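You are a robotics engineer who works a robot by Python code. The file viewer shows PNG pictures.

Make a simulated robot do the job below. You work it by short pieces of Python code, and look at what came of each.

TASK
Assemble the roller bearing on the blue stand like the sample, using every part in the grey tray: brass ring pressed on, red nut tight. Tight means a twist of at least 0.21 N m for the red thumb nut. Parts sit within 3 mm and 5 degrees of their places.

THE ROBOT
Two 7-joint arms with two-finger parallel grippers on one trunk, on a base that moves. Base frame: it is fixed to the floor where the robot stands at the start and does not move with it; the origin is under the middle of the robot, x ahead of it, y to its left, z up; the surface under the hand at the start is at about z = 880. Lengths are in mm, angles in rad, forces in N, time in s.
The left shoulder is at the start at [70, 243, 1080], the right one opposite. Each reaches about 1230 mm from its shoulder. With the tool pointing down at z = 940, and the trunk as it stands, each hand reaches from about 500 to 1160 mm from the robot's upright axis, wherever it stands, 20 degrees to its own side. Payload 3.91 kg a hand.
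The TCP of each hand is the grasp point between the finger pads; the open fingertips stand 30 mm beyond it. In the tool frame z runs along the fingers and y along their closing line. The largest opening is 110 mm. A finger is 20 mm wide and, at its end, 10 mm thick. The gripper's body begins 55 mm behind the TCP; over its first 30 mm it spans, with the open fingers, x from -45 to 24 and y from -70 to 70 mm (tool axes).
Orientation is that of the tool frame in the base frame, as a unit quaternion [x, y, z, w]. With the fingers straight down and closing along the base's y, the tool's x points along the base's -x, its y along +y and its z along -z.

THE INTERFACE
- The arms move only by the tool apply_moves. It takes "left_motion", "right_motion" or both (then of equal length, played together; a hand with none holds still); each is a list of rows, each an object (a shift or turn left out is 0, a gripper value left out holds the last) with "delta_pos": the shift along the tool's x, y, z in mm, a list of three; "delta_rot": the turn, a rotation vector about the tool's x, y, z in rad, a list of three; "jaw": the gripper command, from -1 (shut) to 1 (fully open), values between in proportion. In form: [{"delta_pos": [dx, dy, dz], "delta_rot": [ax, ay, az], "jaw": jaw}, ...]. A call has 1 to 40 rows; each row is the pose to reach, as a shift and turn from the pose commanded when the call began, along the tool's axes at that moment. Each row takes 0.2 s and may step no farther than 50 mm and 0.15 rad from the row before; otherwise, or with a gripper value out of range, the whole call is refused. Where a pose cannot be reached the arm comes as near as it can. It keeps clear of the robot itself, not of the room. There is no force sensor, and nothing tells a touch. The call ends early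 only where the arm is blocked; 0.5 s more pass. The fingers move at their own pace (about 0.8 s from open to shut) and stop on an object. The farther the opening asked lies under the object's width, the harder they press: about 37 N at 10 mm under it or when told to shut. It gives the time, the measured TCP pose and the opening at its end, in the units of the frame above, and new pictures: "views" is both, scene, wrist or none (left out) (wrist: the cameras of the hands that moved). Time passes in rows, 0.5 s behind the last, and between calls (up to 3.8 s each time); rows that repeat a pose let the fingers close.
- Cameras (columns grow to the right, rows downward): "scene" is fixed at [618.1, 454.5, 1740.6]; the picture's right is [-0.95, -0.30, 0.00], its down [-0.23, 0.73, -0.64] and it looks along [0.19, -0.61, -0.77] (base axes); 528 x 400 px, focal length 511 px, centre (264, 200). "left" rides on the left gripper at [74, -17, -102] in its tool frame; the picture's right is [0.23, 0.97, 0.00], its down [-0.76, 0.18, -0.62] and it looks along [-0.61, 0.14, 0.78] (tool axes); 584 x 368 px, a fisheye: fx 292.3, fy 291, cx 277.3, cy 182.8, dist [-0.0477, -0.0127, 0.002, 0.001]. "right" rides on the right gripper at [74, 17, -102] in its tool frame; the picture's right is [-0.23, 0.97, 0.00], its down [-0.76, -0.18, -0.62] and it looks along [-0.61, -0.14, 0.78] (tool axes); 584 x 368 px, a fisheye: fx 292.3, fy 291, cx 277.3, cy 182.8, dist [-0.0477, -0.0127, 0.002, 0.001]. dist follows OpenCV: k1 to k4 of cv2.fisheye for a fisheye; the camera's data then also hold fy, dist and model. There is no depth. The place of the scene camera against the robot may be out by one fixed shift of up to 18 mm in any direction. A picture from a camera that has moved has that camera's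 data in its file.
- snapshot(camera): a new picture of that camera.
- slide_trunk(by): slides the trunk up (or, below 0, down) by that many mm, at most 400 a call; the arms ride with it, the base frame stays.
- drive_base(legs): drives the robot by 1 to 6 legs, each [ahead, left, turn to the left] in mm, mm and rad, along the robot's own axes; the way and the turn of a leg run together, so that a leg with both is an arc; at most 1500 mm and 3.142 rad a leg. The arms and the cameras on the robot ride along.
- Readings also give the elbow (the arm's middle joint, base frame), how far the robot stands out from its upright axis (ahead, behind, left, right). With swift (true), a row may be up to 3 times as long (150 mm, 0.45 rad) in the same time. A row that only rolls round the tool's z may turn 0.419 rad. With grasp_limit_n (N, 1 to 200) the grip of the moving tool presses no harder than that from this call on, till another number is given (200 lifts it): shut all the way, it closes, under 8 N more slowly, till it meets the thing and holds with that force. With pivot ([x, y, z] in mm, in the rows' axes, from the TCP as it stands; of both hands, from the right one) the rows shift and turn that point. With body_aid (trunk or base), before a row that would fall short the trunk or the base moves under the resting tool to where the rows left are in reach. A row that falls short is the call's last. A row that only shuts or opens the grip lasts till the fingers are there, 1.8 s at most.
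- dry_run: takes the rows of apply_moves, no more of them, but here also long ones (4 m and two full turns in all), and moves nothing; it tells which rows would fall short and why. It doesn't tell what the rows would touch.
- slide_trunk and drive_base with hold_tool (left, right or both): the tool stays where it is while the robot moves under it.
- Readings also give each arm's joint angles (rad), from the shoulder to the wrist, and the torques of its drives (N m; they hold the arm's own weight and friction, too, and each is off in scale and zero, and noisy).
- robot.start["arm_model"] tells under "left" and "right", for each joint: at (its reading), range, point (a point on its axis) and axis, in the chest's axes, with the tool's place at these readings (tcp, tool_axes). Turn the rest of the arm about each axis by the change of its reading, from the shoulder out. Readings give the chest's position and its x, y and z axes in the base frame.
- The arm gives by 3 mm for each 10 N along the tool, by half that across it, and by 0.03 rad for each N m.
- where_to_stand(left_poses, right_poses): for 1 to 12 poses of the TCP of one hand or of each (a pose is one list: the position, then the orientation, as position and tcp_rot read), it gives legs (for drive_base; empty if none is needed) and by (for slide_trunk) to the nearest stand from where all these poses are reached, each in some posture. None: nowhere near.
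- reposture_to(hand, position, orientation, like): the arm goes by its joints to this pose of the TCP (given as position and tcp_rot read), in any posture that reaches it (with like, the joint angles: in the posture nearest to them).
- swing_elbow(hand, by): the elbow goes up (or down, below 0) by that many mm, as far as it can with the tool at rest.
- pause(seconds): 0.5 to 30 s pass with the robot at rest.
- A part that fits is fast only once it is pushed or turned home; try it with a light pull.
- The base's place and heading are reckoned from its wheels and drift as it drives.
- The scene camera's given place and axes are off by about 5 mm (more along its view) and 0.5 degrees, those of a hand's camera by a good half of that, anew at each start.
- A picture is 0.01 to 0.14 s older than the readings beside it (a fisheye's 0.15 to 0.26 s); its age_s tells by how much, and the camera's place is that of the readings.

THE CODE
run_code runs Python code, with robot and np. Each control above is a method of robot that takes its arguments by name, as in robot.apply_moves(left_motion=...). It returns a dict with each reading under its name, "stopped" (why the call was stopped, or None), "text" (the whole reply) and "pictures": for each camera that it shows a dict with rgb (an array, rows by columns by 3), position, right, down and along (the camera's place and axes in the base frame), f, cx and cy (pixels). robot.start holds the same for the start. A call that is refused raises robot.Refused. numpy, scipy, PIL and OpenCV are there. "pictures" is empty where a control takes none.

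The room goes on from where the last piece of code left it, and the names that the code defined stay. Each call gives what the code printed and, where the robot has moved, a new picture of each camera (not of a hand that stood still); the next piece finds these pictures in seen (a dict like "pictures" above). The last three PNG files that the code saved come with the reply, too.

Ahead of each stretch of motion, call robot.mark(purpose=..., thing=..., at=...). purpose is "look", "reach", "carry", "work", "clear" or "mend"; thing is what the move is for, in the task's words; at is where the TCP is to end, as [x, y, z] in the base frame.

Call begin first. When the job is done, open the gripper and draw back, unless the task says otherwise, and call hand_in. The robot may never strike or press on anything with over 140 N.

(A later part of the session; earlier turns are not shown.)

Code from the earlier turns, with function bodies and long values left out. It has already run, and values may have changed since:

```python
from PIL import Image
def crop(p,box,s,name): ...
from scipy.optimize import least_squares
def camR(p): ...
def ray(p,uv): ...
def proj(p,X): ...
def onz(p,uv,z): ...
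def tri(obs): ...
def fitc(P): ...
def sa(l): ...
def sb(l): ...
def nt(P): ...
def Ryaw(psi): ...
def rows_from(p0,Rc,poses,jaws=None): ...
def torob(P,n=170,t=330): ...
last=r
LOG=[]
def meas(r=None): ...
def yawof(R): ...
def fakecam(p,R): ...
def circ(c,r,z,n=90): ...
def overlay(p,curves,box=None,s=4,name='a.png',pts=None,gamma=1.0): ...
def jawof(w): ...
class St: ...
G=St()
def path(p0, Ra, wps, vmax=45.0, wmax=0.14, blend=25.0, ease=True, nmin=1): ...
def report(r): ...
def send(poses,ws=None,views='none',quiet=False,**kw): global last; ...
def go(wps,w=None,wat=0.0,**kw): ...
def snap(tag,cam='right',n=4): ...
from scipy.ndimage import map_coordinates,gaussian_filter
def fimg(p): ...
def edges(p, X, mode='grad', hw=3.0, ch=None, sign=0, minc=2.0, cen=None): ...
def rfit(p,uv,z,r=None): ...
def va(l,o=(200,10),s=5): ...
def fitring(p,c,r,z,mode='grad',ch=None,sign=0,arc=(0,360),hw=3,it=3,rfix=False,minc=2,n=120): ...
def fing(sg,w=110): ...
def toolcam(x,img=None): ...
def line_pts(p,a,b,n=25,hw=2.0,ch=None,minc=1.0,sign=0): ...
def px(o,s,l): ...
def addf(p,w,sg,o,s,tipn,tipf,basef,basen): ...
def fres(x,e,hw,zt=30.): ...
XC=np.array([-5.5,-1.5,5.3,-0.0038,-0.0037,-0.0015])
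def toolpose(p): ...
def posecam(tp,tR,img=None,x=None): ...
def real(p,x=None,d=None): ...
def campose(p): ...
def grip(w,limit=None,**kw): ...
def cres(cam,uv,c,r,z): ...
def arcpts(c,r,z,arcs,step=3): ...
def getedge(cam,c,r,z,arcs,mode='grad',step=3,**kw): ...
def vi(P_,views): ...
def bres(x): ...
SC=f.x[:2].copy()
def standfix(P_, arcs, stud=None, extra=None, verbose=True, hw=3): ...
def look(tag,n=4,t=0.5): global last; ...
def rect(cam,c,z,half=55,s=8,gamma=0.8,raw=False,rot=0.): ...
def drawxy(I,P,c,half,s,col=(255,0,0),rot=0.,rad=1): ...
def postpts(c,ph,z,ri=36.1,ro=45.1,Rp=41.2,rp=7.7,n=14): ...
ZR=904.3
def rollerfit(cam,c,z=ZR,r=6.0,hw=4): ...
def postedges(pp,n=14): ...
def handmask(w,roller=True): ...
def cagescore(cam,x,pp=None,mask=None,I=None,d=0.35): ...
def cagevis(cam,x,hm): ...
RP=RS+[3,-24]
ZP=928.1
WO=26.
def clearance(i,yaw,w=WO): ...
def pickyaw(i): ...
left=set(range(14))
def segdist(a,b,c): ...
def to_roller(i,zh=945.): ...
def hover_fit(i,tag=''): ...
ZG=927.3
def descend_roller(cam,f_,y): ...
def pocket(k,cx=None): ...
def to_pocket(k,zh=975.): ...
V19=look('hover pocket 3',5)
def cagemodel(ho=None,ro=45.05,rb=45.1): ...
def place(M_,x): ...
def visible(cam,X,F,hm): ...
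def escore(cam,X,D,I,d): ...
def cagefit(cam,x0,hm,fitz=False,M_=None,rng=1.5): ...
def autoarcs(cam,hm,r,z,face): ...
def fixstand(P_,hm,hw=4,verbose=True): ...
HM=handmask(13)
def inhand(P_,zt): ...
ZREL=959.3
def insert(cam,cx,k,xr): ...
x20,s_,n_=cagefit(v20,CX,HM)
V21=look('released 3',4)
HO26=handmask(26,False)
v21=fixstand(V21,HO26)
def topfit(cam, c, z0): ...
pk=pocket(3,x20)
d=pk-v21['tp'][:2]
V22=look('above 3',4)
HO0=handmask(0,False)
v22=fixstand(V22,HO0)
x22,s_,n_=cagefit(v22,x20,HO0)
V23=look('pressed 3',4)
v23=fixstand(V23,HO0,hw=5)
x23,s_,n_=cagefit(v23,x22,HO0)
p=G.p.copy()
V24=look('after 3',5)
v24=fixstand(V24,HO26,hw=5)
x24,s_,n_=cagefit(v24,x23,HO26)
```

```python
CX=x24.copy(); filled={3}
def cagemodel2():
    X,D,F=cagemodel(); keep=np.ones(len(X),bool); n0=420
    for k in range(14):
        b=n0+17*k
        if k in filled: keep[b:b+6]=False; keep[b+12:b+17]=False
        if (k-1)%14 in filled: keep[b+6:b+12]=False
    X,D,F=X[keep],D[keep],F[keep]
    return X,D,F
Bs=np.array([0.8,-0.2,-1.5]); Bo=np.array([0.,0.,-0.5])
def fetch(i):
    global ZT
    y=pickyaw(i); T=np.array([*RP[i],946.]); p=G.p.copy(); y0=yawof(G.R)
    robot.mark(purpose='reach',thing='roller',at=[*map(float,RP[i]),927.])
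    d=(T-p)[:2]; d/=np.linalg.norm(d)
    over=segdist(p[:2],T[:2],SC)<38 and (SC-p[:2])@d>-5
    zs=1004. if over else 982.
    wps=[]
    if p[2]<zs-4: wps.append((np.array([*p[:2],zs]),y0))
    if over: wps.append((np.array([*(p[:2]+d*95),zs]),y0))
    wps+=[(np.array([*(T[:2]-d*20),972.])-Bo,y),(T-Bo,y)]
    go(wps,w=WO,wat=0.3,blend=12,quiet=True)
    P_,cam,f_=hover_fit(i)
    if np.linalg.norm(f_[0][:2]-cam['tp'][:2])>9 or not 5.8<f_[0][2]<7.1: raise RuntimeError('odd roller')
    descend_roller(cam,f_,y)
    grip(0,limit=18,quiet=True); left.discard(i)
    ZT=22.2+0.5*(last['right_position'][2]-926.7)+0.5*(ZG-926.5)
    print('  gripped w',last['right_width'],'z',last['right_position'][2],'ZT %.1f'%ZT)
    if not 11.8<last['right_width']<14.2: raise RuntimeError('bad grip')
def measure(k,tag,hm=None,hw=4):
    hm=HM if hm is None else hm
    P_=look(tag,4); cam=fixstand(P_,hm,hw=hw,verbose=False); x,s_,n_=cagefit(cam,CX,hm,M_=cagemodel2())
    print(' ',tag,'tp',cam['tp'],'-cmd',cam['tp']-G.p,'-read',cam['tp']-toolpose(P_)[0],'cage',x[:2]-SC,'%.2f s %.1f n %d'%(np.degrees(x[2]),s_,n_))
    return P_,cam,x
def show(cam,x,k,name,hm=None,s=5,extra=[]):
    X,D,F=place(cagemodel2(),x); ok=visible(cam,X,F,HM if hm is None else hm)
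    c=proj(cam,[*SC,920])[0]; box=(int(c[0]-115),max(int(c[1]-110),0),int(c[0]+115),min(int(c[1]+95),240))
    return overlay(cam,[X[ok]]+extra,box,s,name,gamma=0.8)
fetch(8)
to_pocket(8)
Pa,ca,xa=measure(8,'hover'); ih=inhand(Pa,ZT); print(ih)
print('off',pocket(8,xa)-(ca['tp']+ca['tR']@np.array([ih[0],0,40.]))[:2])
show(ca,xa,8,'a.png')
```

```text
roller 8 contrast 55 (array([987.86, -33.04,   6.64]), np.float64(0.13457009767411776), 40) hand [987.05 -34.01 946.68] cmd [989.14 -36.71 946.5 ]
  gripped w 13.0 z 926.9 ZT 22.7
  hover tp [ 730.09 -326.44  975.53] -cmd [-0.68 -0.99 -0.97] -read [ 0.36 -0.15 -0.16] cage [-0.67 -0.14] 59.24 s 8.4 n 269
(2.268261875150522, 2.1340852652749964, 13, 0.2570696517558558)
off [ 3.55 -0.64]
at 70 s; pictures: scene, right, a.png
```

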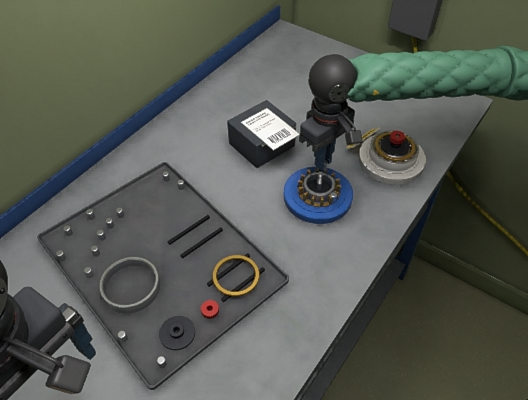

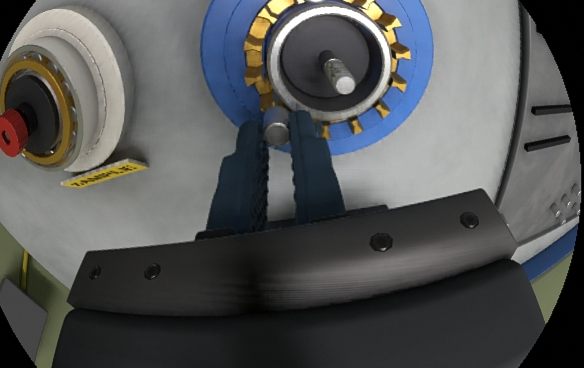

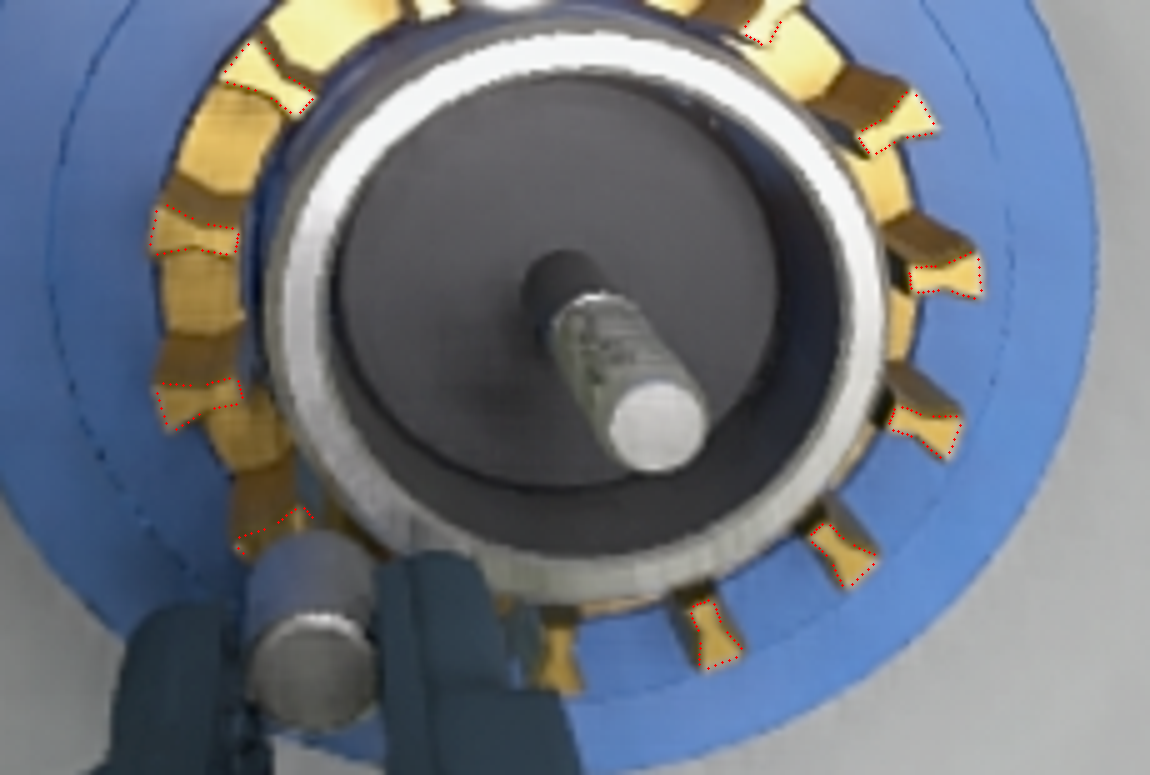

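```python
def zoomhand(P_,xr,zt):
    c=toolcam(XC,P_); return overlay(c,[circ((xr,0),5.8,zt,30),circ((xr,0),7,zt+1.1,30),circ((xr,0),7,zt+20,30)],(255,100,300,155),14,None,gamma=0.7)
Image.fromarray(np.hstack([zoomhand(V19,-0.7,22.2),zoomhand(Pa,2.2,22.7)])).save('a.png')
Ph=[p for p in LOG if p['tag']=='hover roller 8'][-1]; ch=real(Ph); print(ch['tp'],campose(Ph)[0],Ph['tp'])
overlay(ch,[circ((987.86,-33.04),6.6,ZR,30),circ((987.86,-33.04),7,884.5,30)],(220,70,340,180),8,'b.png',gamma=0.7)
```

```text
[987.05 -34.01 946.68] [988.14 -34.71 947.16] [986.1 -33.3 946.2]
at 70 s; pictures: a.png, b.png
```

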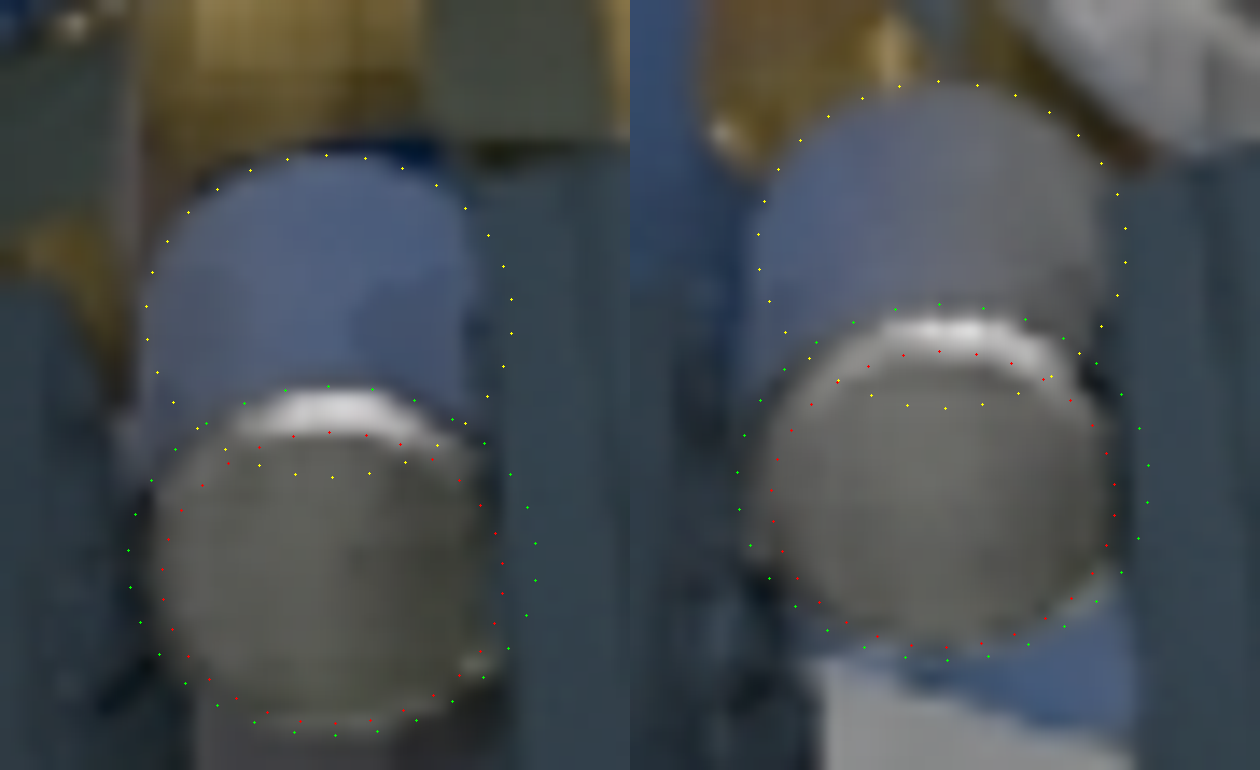

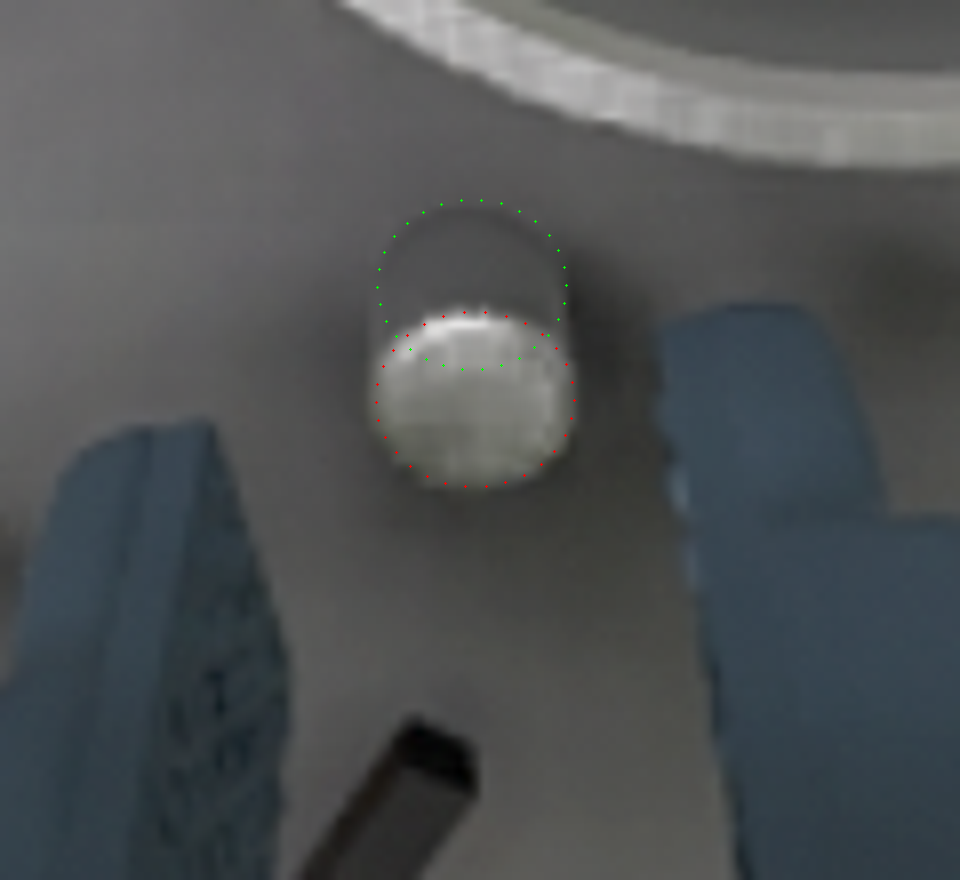

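```python
def offs(P_,cam,x,k):
    ih=inhand(P_,ZT); xr=ih[0] if abs(ih[0]-ih[1])>1.2 else 0.5*(ih[0]+ih[1])
    d=pocket(k,x)-(cam['tp']+cam['tR']@np.array([xr,0,40.]))[:2]
    print('  inhand %.2f %.2f n%d sd %.2f'%ih,'off',d); return d,ih
def put(k,P_,cam,x):
    global CX
    d,ih=offs(P_,cam,x,k); CX=x.copy()
    if np.linalg.norm(d)>1.2:
        dz=min(930.3+ZT+21-cam['tp'][2],0)
        send([(G.p+[d[0]*.6,d[1]*.6,dz*0.3],G.R),(G.p+[d[0],d[1],dz],G.R)],quiet=True)
        P_,cam,x=measure(k,'hover2'); d,ih=offs(P_,cam,x,k); CX=x.copy()
        if np.linalg.norm(d)>2.0: raise RuntimeError('still off')
    dz=ZREL-cam['tp'][2]; p=G.p+[d[0],d[1],0]
    send([(p+[0,0,-0.5],G.R),(p+[0,0,-2.5],G.R),(p+[0,0,dz*0.45],G.R),(p+[0,0,dz*0.75],G.R),(p+[0,0,dz],G.R)],quiet=True)
    P2,c2,x2=measure(k,'in'); d2,ih2=offs(P2,c2,x2,k)
    print('  slip %.1f mm, depth %.1f'%((ih[0]-ih2[0])/0.55,ZP-(c2['tp'][2]-ZT-21+(ih[0]-ih2[0])/0.55)),'tau',last['right_joint torques'])
    return P2,c2,x2,ZP-(c2['tp'][2]-ZT-21+(ih[0]-ih2[0])/0.55)
Pb,cb,xb,dep=put(8,Pa,ca,xa)
if dep>7:
    robot.mark(purpose='clear',thing='roller',at=[*map(float,G.p[:2]),975.])
    grip(22,quiet=True); HO22=handmask(22,False)
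    Pc,cc,xc=measure(8,'released',HO22); print(inhand(Pc,ZT)); show(cc,xc,8,'b.png',HO22,extra=[circ(pocket(8,xc),6,928,24)])
show(cb,xb,8,'a.png')
```

```text
inhand 2.27 2.13 n13 sd 0.26 off [ 3.5 -0.6]
  hover2 tp [ 733.65 -326.33  973.67] -cmd [-0.62 -0.28 -1.3 ] -read [0.6  0.65 0.48] cage [-0.63 -0.15] 59.27 s 8.1 n 273
  inhand 2.24 2.15 n13 sd 0.24 off [-0.04 -0.75]
  in tp [ 733.98 -326.74  960.27] -cmd [-0.25  0.06 -0.33] -read [-0.12 -0.37  0.88] cage [-0.46 -0.06] 58.76 s 8.3 n 248
  inhand 2.09 2.93 n13 sd 0.22 off [-0.23 -0.43]
  slip 0.3 mm, depth 11.3 tau [34.23, -10.36, 12.67, -2.25, 0.31, 0.09, 0.11]
  released tp [ 733.53 -327.28  959.54] -cmd [-0.71 -0.48 -1.06] -read [-0.18  1.22  0.14] cage [-0.44 -0.07] 58.84 s 8.0 n 293
(-3.49777863615428, -2.5358402553002133, 13, 0.6026830050225611)
at 74 s; pictures: scene, right, b.png, a.png
```

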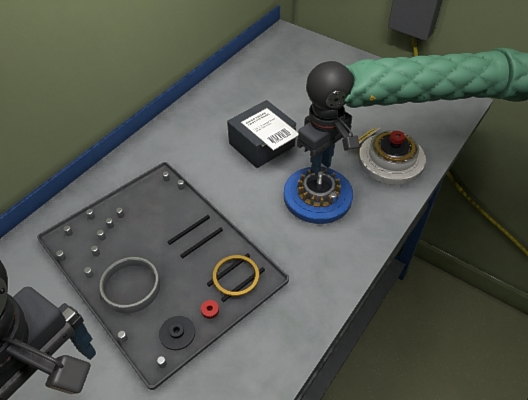

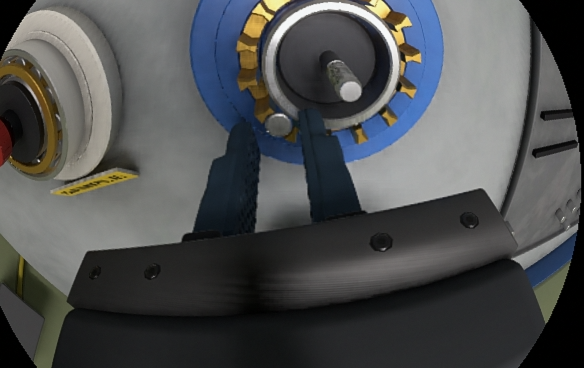

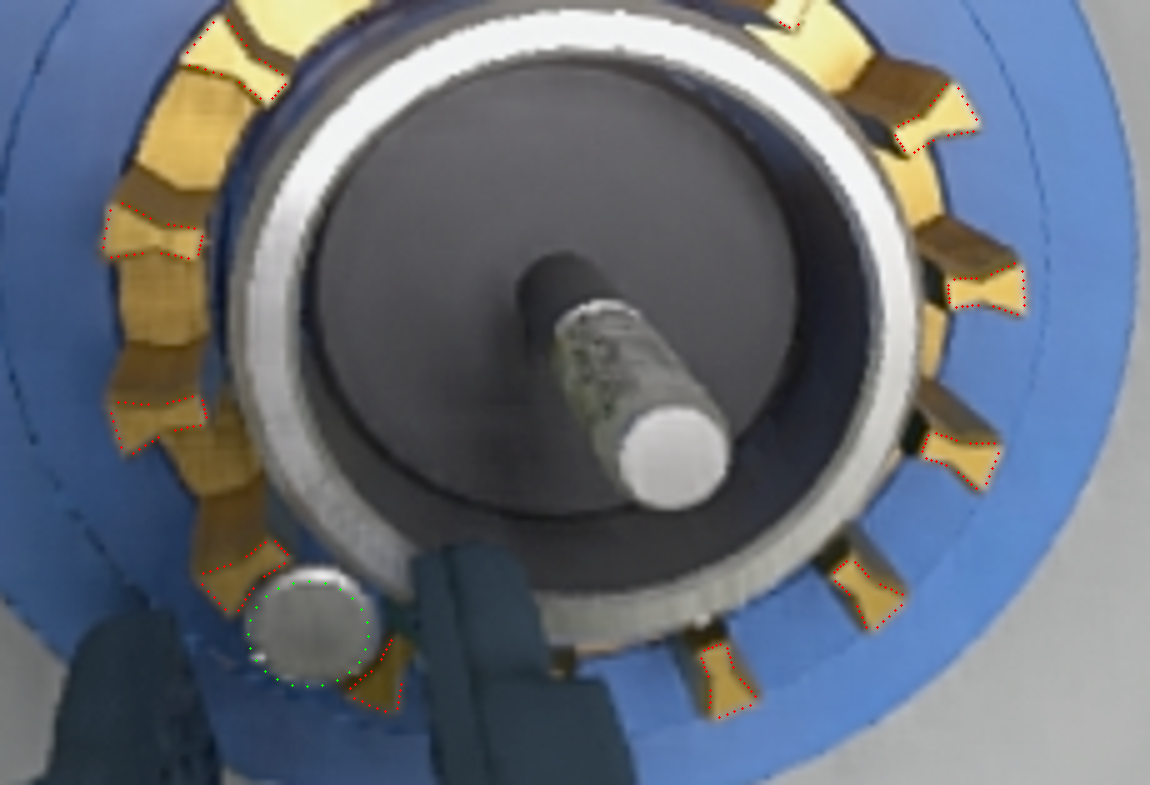

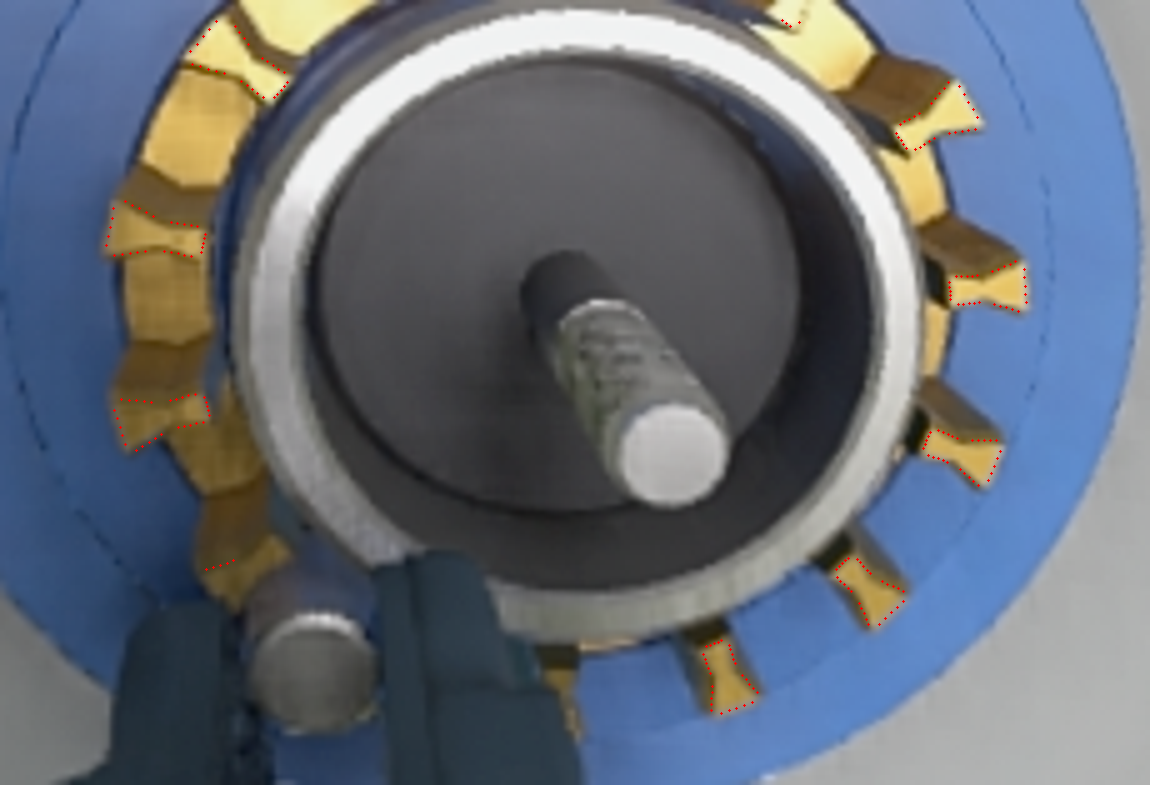

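```python
def topz(cam,c,hm):
    I=gaussian_filter(fimg(cam),(0.5,0.5,0)); a=np.radians(np.arange(0,360,10)); e=np.c_[np.cos(a),np.sin(a),np.zeros(36)]
    v=(cam['position'][:2]-c); v/=np.linalg.norm(v); near=e[:,:2]@v
    zs=np.arange(925,944,0.5); sc=[]
    for z in zs:
        X1=np.r_[c,z]+e[near>0.3]*5.8; X2=np.r_[c,z-1.1]+e*6.9; X=np.vstack([X1,X2]); D=np.vstack([e[near>0.3],e])
        ok=visible(cam,X,np.tile([0,0,1.],(len(X),1)),hm)
        sc.append(escore(cam,X[ok],D[ok],I,0.3) if ok.sum()>5 else 0)
    return zs[int(np.argmax(sc))],round(float(max(sc)),1),round(float(np.median(sc)),1)
HT22=handmask(25,False)
print(topz(cc,pocket(8,xc),HT22),topz(v21,pocket(3,x22),handmask(29,False)),topz(v24,pocket(3,x24),HO26))
CX=xc.copy(); filled.add(8)
def release(k):
    global CX
    robot.mark(purpose='clear',thing='roller',at=[*map(float,G.p[:2]),975.])
    grip(22,quiet=True); filled.add(k)
    P_,c_,x_=measure(k,'released',HO22); CX=x_.copy(); tz=topz(c_,pocket(k,x_),HT22); print('  top z',tz)
    return P_,c_,x_,tz
def one(i,k,name='a.png'):
    global Pa,ca,xa,Pb,cb,xb,Pc,cc,xc,Bs
    fetch(i); to_pocket(k)
    Pa,ca,xa=measure(k,'hover')
    Bs=0.6*Bs+0.4*(ca['tp']-G.p)
    Pb,cb,xb,dep=put(k,Pa,ca,xa)
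    if dep<7.5: show(cb,xb,k,name); raise RuntimeError('not in')
    Pc,cc,xc,tz=release(k)
    show(cc,xc,k,name,HO22,s=4,extra=[circ(pocket(k,xc),6,928,24)])
    return tz[0]<930.6
print(one(1,12))
```

```text
(np.float64(927.5), 6.2, 2.7) (np.float64(941.0), 4.5, 2.9) (np.float64(928.5), 5.4, 3.8)
roller 1 contrast 38 (array([1020.71, -220.89,    6.65]), np.float64(0.08706646991694456), 40) hand [1021.32 -220.95  943.92] cmd [1021.29 -221.24  946.5 ]
  gripped w 13.0 z 927.6 ZT 23.0
  hover tp [ 764.41 -269.64  975.48] -cmd [ 0.25  0.7  -1.02] -read [ 0.26 -0.07  0.32] cage [-0.47  0.12] 59.10 s 6.9 n 354
  inhand -1.32 -1.13 n13 sd 0.12 off [-0.51  0.15]
  in tp [ 762.91 -269.16  960.74] -cmd [-0.73  1.02  0.42] -read [1.1  0.82 0.16] cage [-0.36  0.75] 59.75 s 7.0 n 335
  inhand -1.31 -1.13 n13 sd 0.14 off [0.84 0.66]
  slip -0.0 mm, depth 11.4 tau [34.63, -4.85, 13.39, -1.66, 0.49, 0.73, 0.27]
  released tp [ 762.45 -269.41  960.21] -cmd [-1.19  0.77 -0.11] -read [0.56 0.45 0.5 ] cage [-0.39  0.52] 59.37 s 6.7 n 395
  top z (np.float64(927.0), 5.4, 3.0)
True
at 86 s; pictures: scene, right, a.png
```

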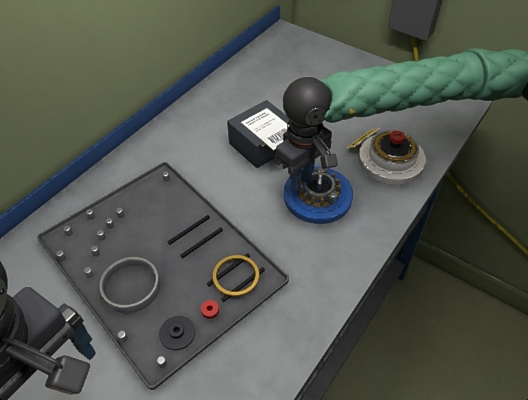

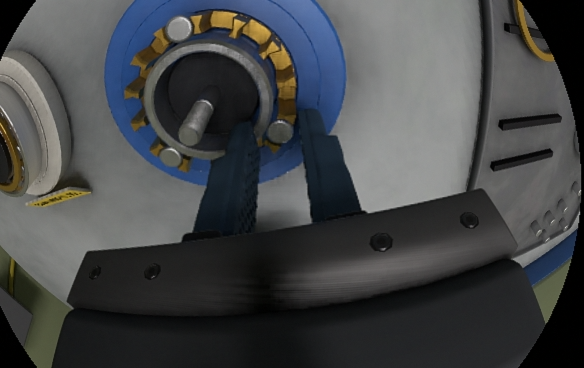

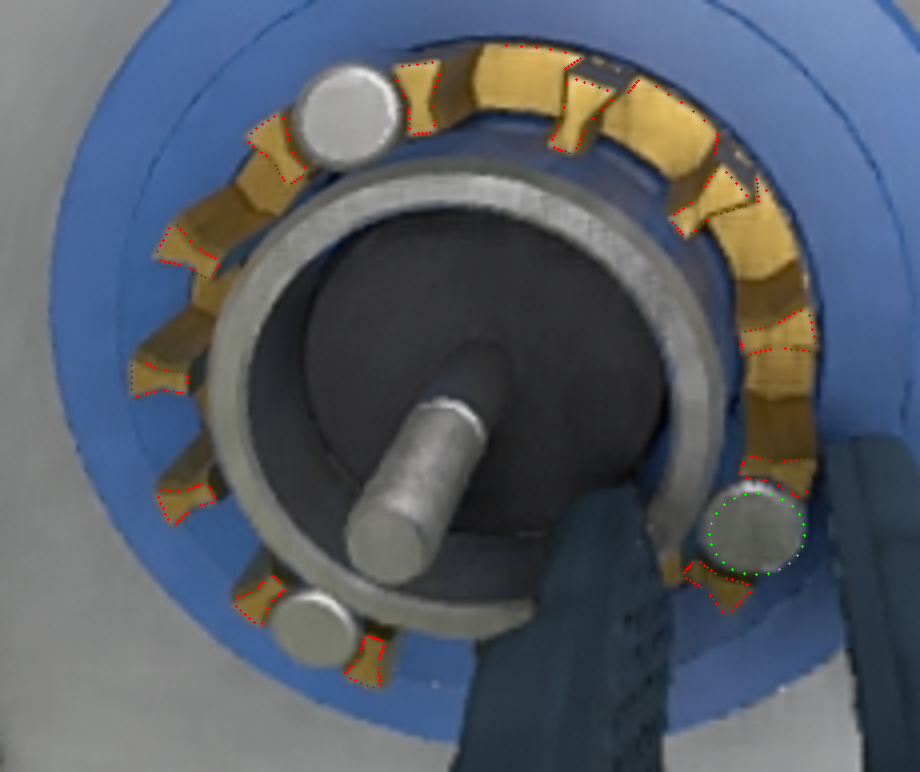

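```python
def press(k,cam,x,ztop):
    pk=pocket(k,x); d=pk-cam['tp'][:2]
    robot.mark(purpose='work',thing='roller',at=[*map(float,pk),958.])
    p=G.p+[d[0],d[1],0]; up=ztop+33.5-cam['tp'][2]; dn=956.3-cam['tp'][2]
    send([(p+[0,0,up*.55],G.R),(p+[0,0,up],G.R),(p+[0,0,up],G.R)],[22,22,0],quiet=True)
    send([(p+[0,0,up+(dn-up)*f_],G.R) for f_ in(.2,.4,.6,.8,.95,1)])
    robot.mark(purpose='clear',thing='roller',at=[*map(float,G.p[:2]),985.])
for (i,k),nm in zip([(0,5),(3,10)],['a.png','b.png']):
    ok=one(i,k,nm); print(ok)
    if not ok: break
```

```text
roller 0 contrast 41 (array([1063.72, -233.79,    6.54]), np.float64(0.06917380672399531), 40) hand [1062.95 -235.35  945.38] cmd [1063.46 -236.47  946.5 ]
  gripped w 12.7 z 926.0 ZT 22.2
  hover tp [ 686.16 -299.55  975.92] -cmd [-0.91 -0.47 -0.39] -read [0.1  0.59 1.59] cage [-0.67  0.32] 59.37 s 7.0 n 288
  inhand -0.86 -0.78 n13 sd 0.14 off [0.51 0.76]
  in tp [ 687.07 -298.65  959.57] -cmd [-0.51 -0.33 -0.11] -read [1.09 0.95 0.4 ] cage [-0.63  0.42] 58.78 s 7.0 n 285
  inhand -0.83 -0.90 n13 sd 0.21 off [-0.63  0.43]
  slip -0.0 mm, depth 11.8 tau [25.74, -9.94, 10.68, -1.3, 0.5, 0.33, 0.34]
  released tp [ 686.19 -298.77  959.58] -cmd [-1.39 -0.46 -0.11] -read [ 1.21  0.31 -0.06] cage [-0.43  0.48] 58.95 s 6.4 n 347
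  top z (np.float64(938.0), 5.3, 3.2)
False
at 99 s; pictures: scene, right, a.png
```

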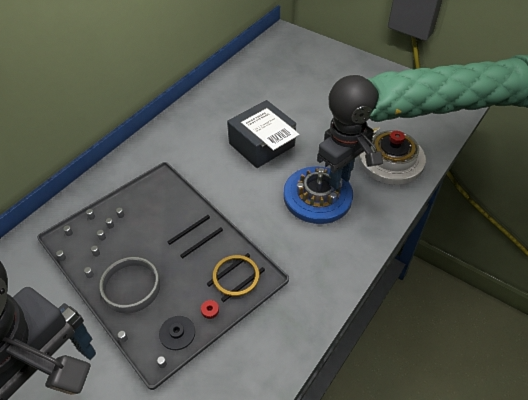

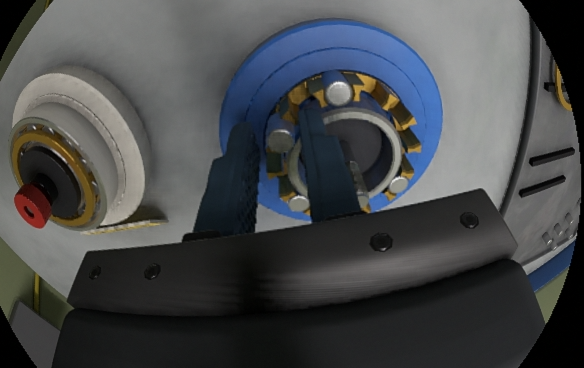

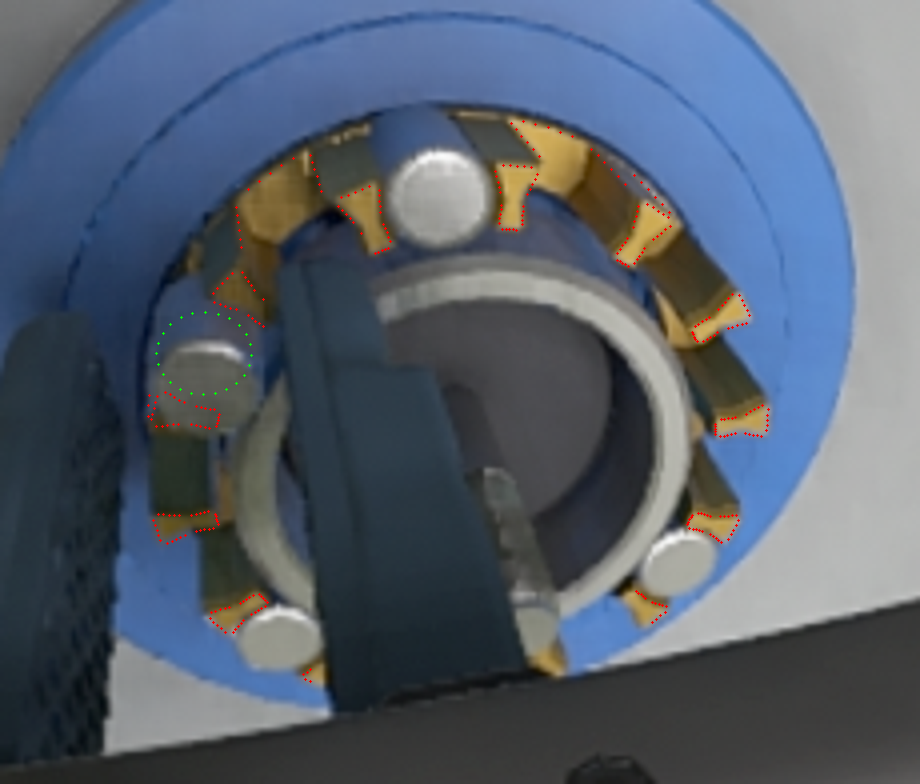

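```python
Pc,cc,xc=measure(5,'again',HO22); tz=topz(cc,pocket(5,xc),HT22); print(tz)
if tz[0]>930.6: press(5,cc,xc,tz[0])
ok=one(3,10); print(ok)
print([(k,topz(cc,pocket(k,xc),HT22)[0]) for k in sorted(filled)])
```

```text
again tp [ 686.2  -298.77  959.57] -cmd [-1.38 -0.46 -0.12] -read [ 1.23  0.31 -0.11] cage [-0.44  0.49] 58.94 s 6.3 n 349
(np.float64(938.0), 5.2, 3.2)
t 102.6 stopped None pos [ 687.  -297.2  956.7] err [-1.87  1.    0.28] yaw -0.538 rot err mrad [ 0.3 -6.3  1.5] w 0.1
   q [1.784, 1.34, -1.642, 2.21, -1.457, 1.642, -2.042] tau [23.03, -8.1, 8.55, -1.61, 0.46, 0.25, 0.23] chest z 1076.9
roller 3 contrast 61 (array([1112.85, -112.23,    6.55]), np.float64(0.08420976298695626), 40) hand [1111.48 -111.56  945.36] cmd [1111.89 -112.2   946.5 ]
  gripped w 12.8 z 926.4 ZT 22.4
  hover tp [ 761.89 -306.01  974.82] -cmd [ 0.27 -0.51 -1.12] -read [-1.29 -0.07  0.52] cage [-0.41  0.31] 59.03 s 7.6 n 254
  inhand 1.94 2.10 n13 sd 0.15 off [ 1.44 -0.99]
  hover2 tp [ 762.94 -305.99  974.41] -cmd [-0.12  0.5  -0.46] -read [-0.75  0.01 -0.05] cage [-0.38  0.39] 58.98 s 7.4 n 252
  inhand 1.98 1.98 n13 sd 0.15 off [ 0.36 -0.92]
  in tp [ 762.76 -306.78  958.93] -cmd [-0.66  0.63 -0.83] -read [0.47 0.77 0.37] cage [-0.33  0.36] 58.80 s 7.4 n 236
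  inhand 1.96 3.26 n13 sd 0.14 off [ 0.52 -0.23]
  slip 0.0 mm, depth 12.6 tau [36.15, -6.31, 14.09, -2.54, 0.34, 0.38, 0.17]
  released tp [ 763.11 -306.77  958.23] -cmd [-0.31  0.65 -1.53] -read [0.57 0.35 0.77] cage [-0.38  0.24] 58.76 s 7.1 n 267
  top z (np.float64(928.0), 6.3, 2.7)
True
[(3, np.float64(925.0)), (5, np.float64(925.0)), (8, np.float64(928.0)), (10, np.float64(928.0)), (12, np.float64(925.0))]
at 117 s; pictures: scene, right, a.png
```

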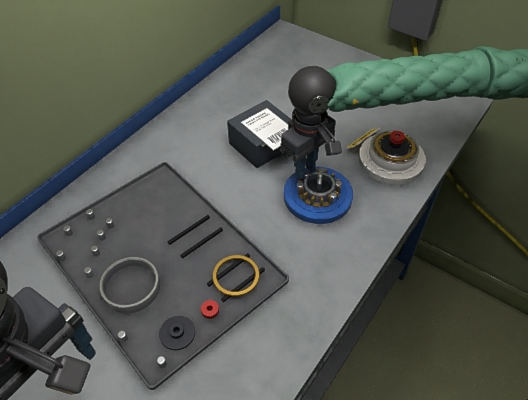

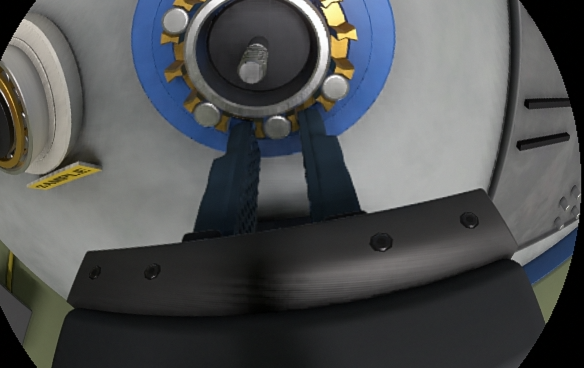

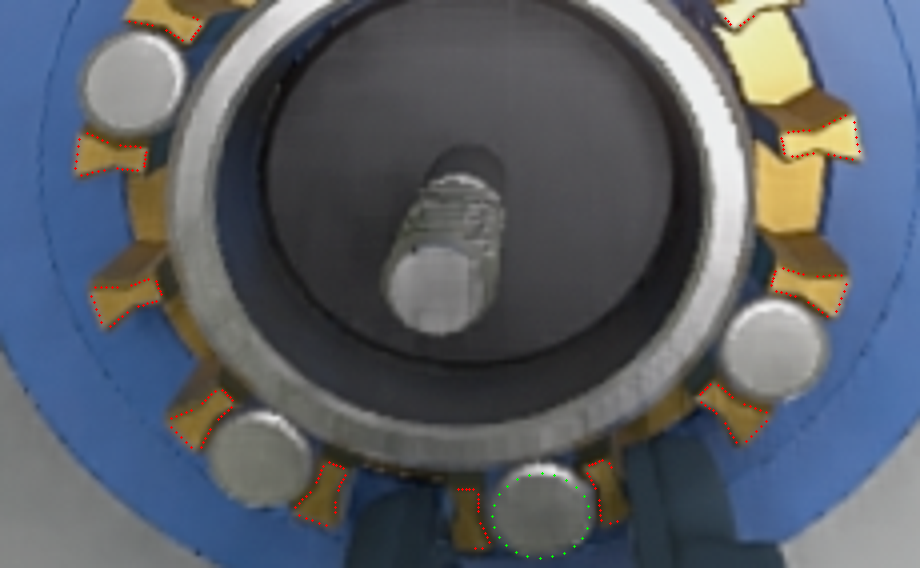

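```python
def run(pairs):
    for (i,k),nm in zip(pairs,['a.png','b.png','c.png']):
        ok=one(i,k,nm); print('=> pocket',k,'seated' if ok else 'proud')
        if not ok:
            tz=topz(cc,pocket(k,xc),HT22)
            if 933<tz[0]<942 and tz[1]>tz[2]+1: press(k,cc,xc,tz[0])
            else: print('unclear'); break
run([(2,1),(4,6)])
```

```text
roller 2 contrast 40 (array([1169.99,  -88.77,    6.42]), np.float64(0.09335497695609085), 40) hand [1167.86  -88.93  946.71] cmd [1168.75  -89.12  946.5 ]
  gripped w 13.3 z 926.0 ZT 22.2
  hover tp [ 717.52 -244.21  975.64] -cmd [-3.39 -0.91 -0.37] -read [0.76 1.18 0.49] cage [-0.57  0.3 ] 58.92 s 5.9 n 212
  inhand -0.73 -0.54 n13 sd 0.21 off [2.72 1.09]
  hover2 tp [ 721.73 -242.66  973.24] -cmd [-1.89 -0.45 -0.68] -read [0.4  0.95 0.36] cage [-0.56  0.37] 59.01 s 5.7 n 242
  inhand -0.73 -0.56 n13 sd 0.21 off [-1.57 -0.39]
  in tp [ 721.77 -243.88  959.32] -cmd [-0.28 -1.28 -0.66] -read [ 0.32  0.02 -0.09] cage [-0.48  0.53] 58.67 s 5.8 n 214
  inhand -0.73 -0.85 n13 sd 0.21 off [-1.41  1.15]
  slip 0.0 mm, depth 12.0 tau [31.11, -7.66, 11.62, -2.71, 0.57, -0.17, 0.06]
  released tp [ 721.49 -243.14  959.07] -cmd [-0.56 -0.53 -0.91] -read [0.11 0.14 0.06] cage [-0.54  0.44] 58.55 s 5.6 n 305
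  top z (np.float64(939.5), 4.9, 2.9)
=> pocket 1 proud
t 135.9 stopped None pos [ 720.  -241.8  958.9] err [-1.55  1.01  1.69] yaw -0.534 rot err mrad [-1.1 -3.9  5.9] w 0.0
   q [1.752, 1.222, -1.62, 2.217, -1.457, 1.625, -1.92] tau [25.71, -9.54, 8.87, -1.62, 0.46, -0.17, 0.26] chest z 1080.6
roller 4 contrast 57 (array([1120.59,  -78.97,    6.62]), np.float64(0.10769857778018332), 40) hand [1116.74  -81.    945.02] cmd [1118.95  -81.14  946.5 ]
  gripped w 12.9 z 928.5 ZT 23.5
  hover tp [ 697.46 -314.22  974.91] -cmd [-1.1  -0.85 -0.85] -read [-0.15  1.39 -0.18] cage [-0.52  0.61] 58.48 s 8.3 n 316
  inhand 0.31 0.23 n13 sd 0.13 off [0.01 0.24]
  in tp [ 697.76 -313.69  959.49] -cmd [-0.81 -0.57 -0.65] -read [-0.18  0.62  0.51] cage [-0.67  0.47] 57.69 s 8.1 n 294
  inhand 0.32 0.46 n13 sd 0.11 off [-0.83 -0.11]
  slip -0.0 mm, depth 13.1 tau [27.35, -6.89, 10.42, -1.54, 0.27, 0.6, -0.01]
  released tp [ 697.73 -313.72  959.64] -cmd [-0.84 -0.6  -0.51] -read [0.25 0.57 0.09] cage [-0.58  0.41] 57.65 s 7.2 n 353
  top z (np.float64(937.5), 5.5, 3.1)
=> pocket 6 proud
t 153.0 stopped None pos [ 695.1 -314.3  958.5] err [-2.5  -1.44  1.69] yaw -0.540 rot err mrad [ 2.8 -4.9 -0.4] w 0.1
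   q [1.808, 1.339, -1.669, 2.175, -1.456, 1.639, -2.075] tau [22.81, -10.42, 8.64, -0.25, 0.65, 0.6, 0.22] chest z 1075.5
at 153 s; pictures: scene, right, a.png, b.png
```

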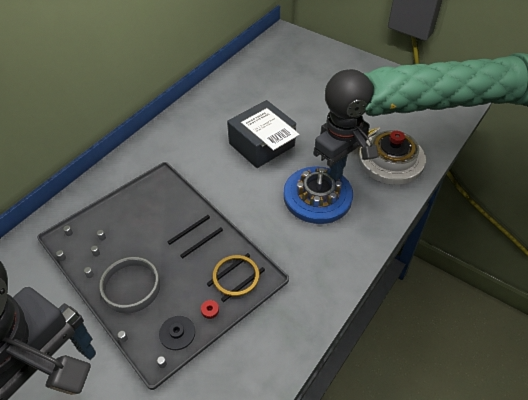

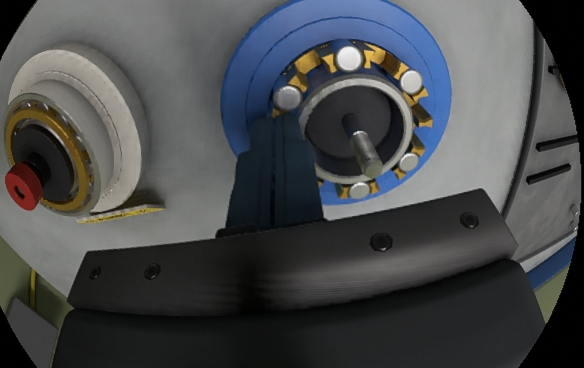

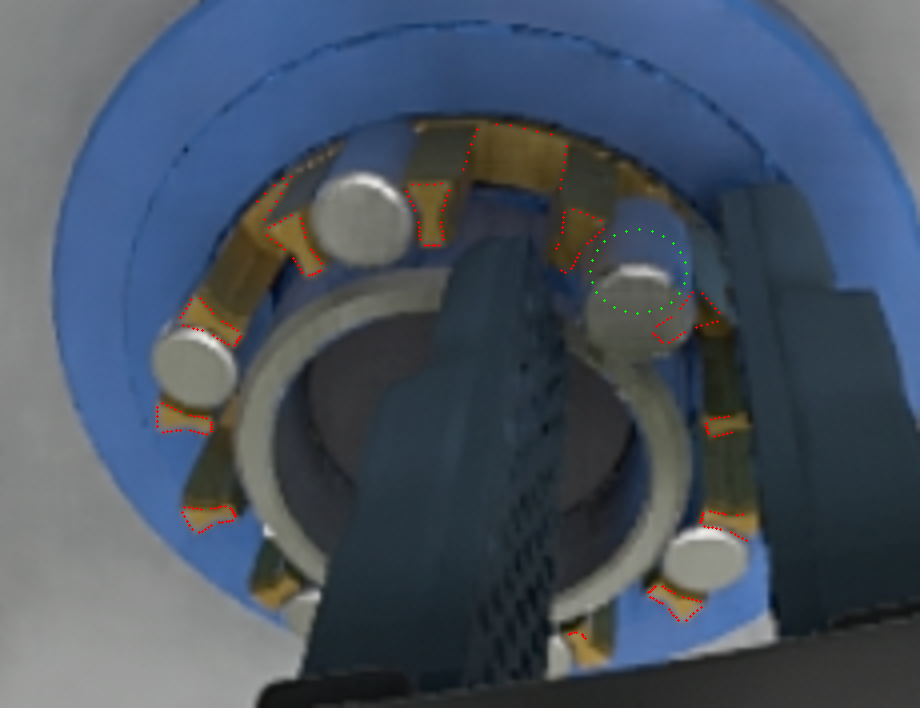

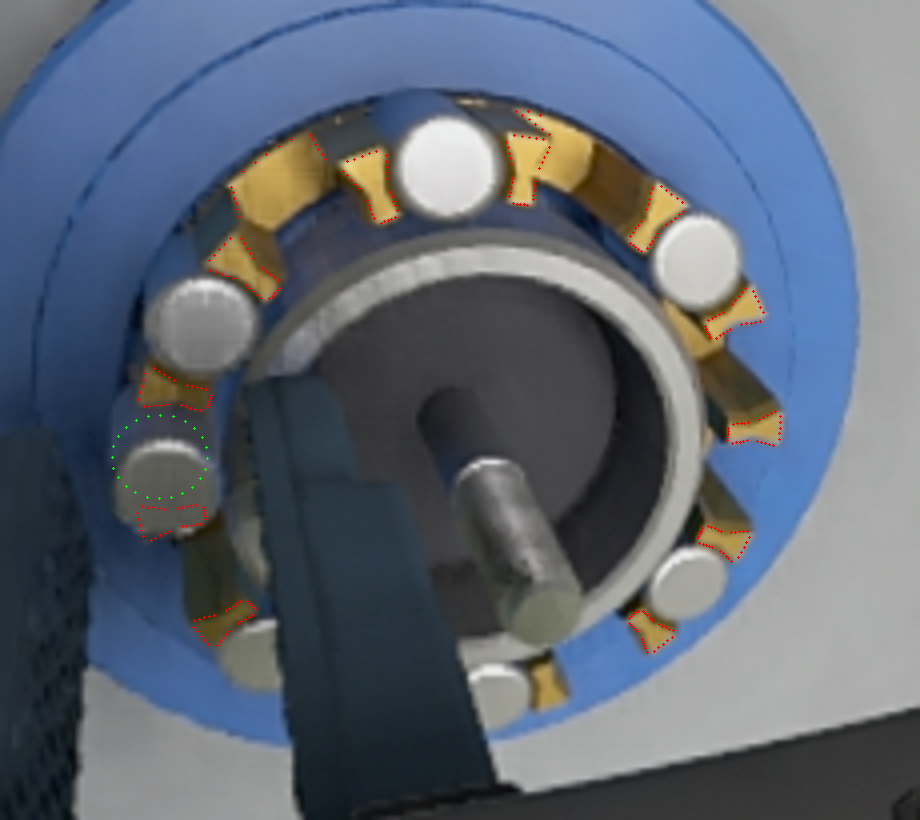

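```python
def rollertop(cam,c,hm,z=928.0):
    I=gaussian_filter(fimg(cam),(0.5,0.5,0)); a=np.radians(np.arange(0,360,10)); e=np.c_[np.cos(a),np.sin(a),np.zeros(36)]
    X=np.r_[c,z]+e*6.4; ok=visible(cam,X,np.tile([0,0,1.],(36,1)),hm)
    if ok.sum()<30: return None
    f_,uv=fitring(cam,c,6.0,z,sign=-1,hw=2.5,n=40,minc=3); return f_
rel=[p for p in LOG if p['tag']=='released']
for P_ in rel[-3:]:
    cam=fixstand(P_,HO22,verbose=False); x,_,_=cagefit(cam,CX,HO22,M_=cagemodel2())
    for k in sorted(filled):
        try: f_=rollertop(cam,pocket(k,x),HT22)
        except Exception as e: f_=None
        if f_ is not None:
            d=f_[0][:2]-x[:2]; print(k,'R %.2f'%np.linalg.norm(d),'dang %.2f'%(np.degrees(np.angle(np.exp(1j*(np.arctan2(d[1],d[0])-x[2]-(k+.5)*2*np.pi/14))))),'r %.2f'%f_[0][2],round(f_[1],2),end=' | ')
    print()
I=rect(cc,SC,928,half=52,s=11); drawxy(I,np.vstack([circ(pocket(k,xc),7,928,24) for k in filled]),SC,52,11); drawxy(I,circ(SC,34,928),SC,52,11,(0,255,0)); Image.fromarray(I).save('a.png')
```

```text
5 R 40.06 dang -0.61 r 5.84 0.1 | 6 R 42.42 dang -1.01 r 5.94 0.11 | 8 R 40.68 dang -0.05 r 6.59 0.06 | 10 R 40.64 dang 0.31 r 6.54 0.08 | 12 R 39.78 dang 0.65 r 5.88 0.09 | 
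1 R 42.03 dang 0.53 r 6.60 0.12 | 3 R 40.90 dang -0.43 r 6.42 0.15 | 5 R 40.26 dang -0.99 r 6.38 0.08 | 6 R 779.82 dang -67.04 r 0.00 nan | 12 R 39.78 dang 1.20 r 6.32 0.12 | 
1 R 40.50 dang 0.76 r 6.11 0.11 | 3 R 41.03 dang 0.25 r 5.82 0.1 | 5 R 40.63 dang -0.90 r 5.85 0.1 | 6 R 41.15 dang 0.35 r 6.64 0.06 | 12 R 39.95 dang 0.50 r 6.29 0.06 |
at 153 s; pictures: a.png
```

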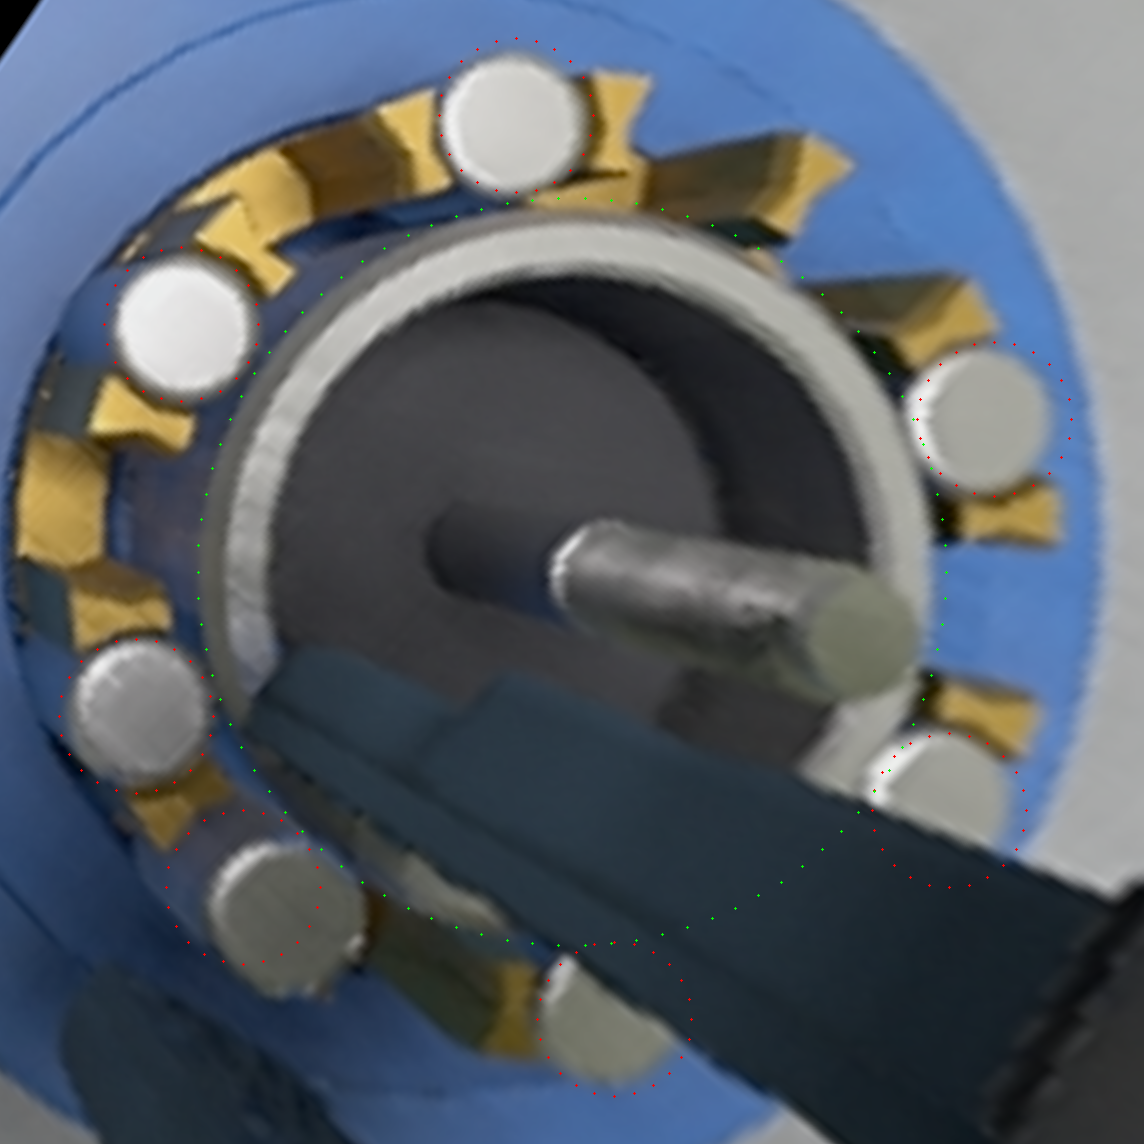

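```python
RPITCH=40.55
run([(6,0),(10,13)])
```

```text
roller 6 contrast 38 (array([1122.74,  -46.69,    6.47]), np.float64(0.10332951466186646), 40) hand [1119.77  -48.13  945.32] cmd [1120.82  -49.18  946.5 ]
  gripped w 12.9 z 928.3 ZT 23.4
  hover tp [ 740.36 -244.08  974.44] -cmd [-0.46  1.4  -1.36] -read [ 0.52 -0.01  0.43] cage [-0.37  0.41] 58.00 s 5.7 n 288
  inhand -1.09 -0.88 n13 sd 0.15 off [-1.6  -1.58]
  hover2 tp [ 738.59 -246.3   975.23] -cmd [-0.63  0.76 -0.57] -read [0.55 0.18 0.36] cage [-0.38  0.35] 57.94 s 5.9 n 284
  inhand -1.09 -0.80 n13 sd 0.15 off [0.24 0.55]
  in tp [ 738.42 -246.37  959.64] -cmd [-1.04  0.15 -0.22] -read [0.19 0.18 0.35] cage [-0.64 -0.03] 59.11 s 5.9 n 266
  inhand -1.04 -0.77 n13 sd 0.15 off [-0.61  0.39]
  slip -0.1 mm, depth 13.0 tau [34.31, -6.25, 11.93, -1.75, 0.33, 0.41, 0.33]
  released tp [ 738.32 -246.57  959.84] -cmd [-1.14 -0.05 -0.02] -read [0.16 0.23 0.38] cage [-0.46 -0.06] 58.98 s 5.7 n 353
  top z (np.float64(929.0), 5.3, 3.3)
=> pocket 0 seated
roller 10 contrast 41 (array([1114.45,   -9.23,    6.43]), np.float64(0.11078269661513263), 40) hand [1110.69  -10.67  946.71] cmd [1112.9   -11.39  946.5 ]
  gripped w 12.8 z 926.5 ZT 22.5
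  hover tp [ 756.43 -255.2   975.11] -cmd [ 1.22  0.57 -0.91] -read [ 0.2   0.08 -0.15] cage [-0.29  0.27] 59.29 s 6.5 n 316
  inhand -0.16 -0.10 n13 sd 0.14 off [-2.16  0.07]
  hover2 tp [ 753.47 -255.33  973.94] -cmd [ 0.42  0.36 -0.77] -read [-0.03  0.03  0.26] cage [-0.32  0.25] 59.37 s 6.3 n 303
  inhand -0.17 -0.10 n13 sd 0.11 off [0.71 0.17]
  in tp [ 753.56 -255.22  959.82] -cmd [-0.19  0.31 -0.25] -read [0.42 0.65 0.86] cage [-0.55  0.27] 61.74 s 6.4 n 282
  inhand -0.27 -0.02 n13 sd 0.08 off [-0.93  1.24]
  slip 0.2 mm, depth 11.6 tau [34.05, -5.23, 11.79, -1.92, 0.46, 0.59, 0.17]
  released tp [ 753.09 -255.39  959.76] -cmd [-0.67  0.14 -0.31] -read [-0.    0.61  1.08] cage [-0.48 -0.04] 61.45 s 6.1 n 356
  top z (np.float64(928.5), 5.9, 3.4)
=> pocket 13 seated
at 183 s; pictures: scene, right, a.png, b.png
```

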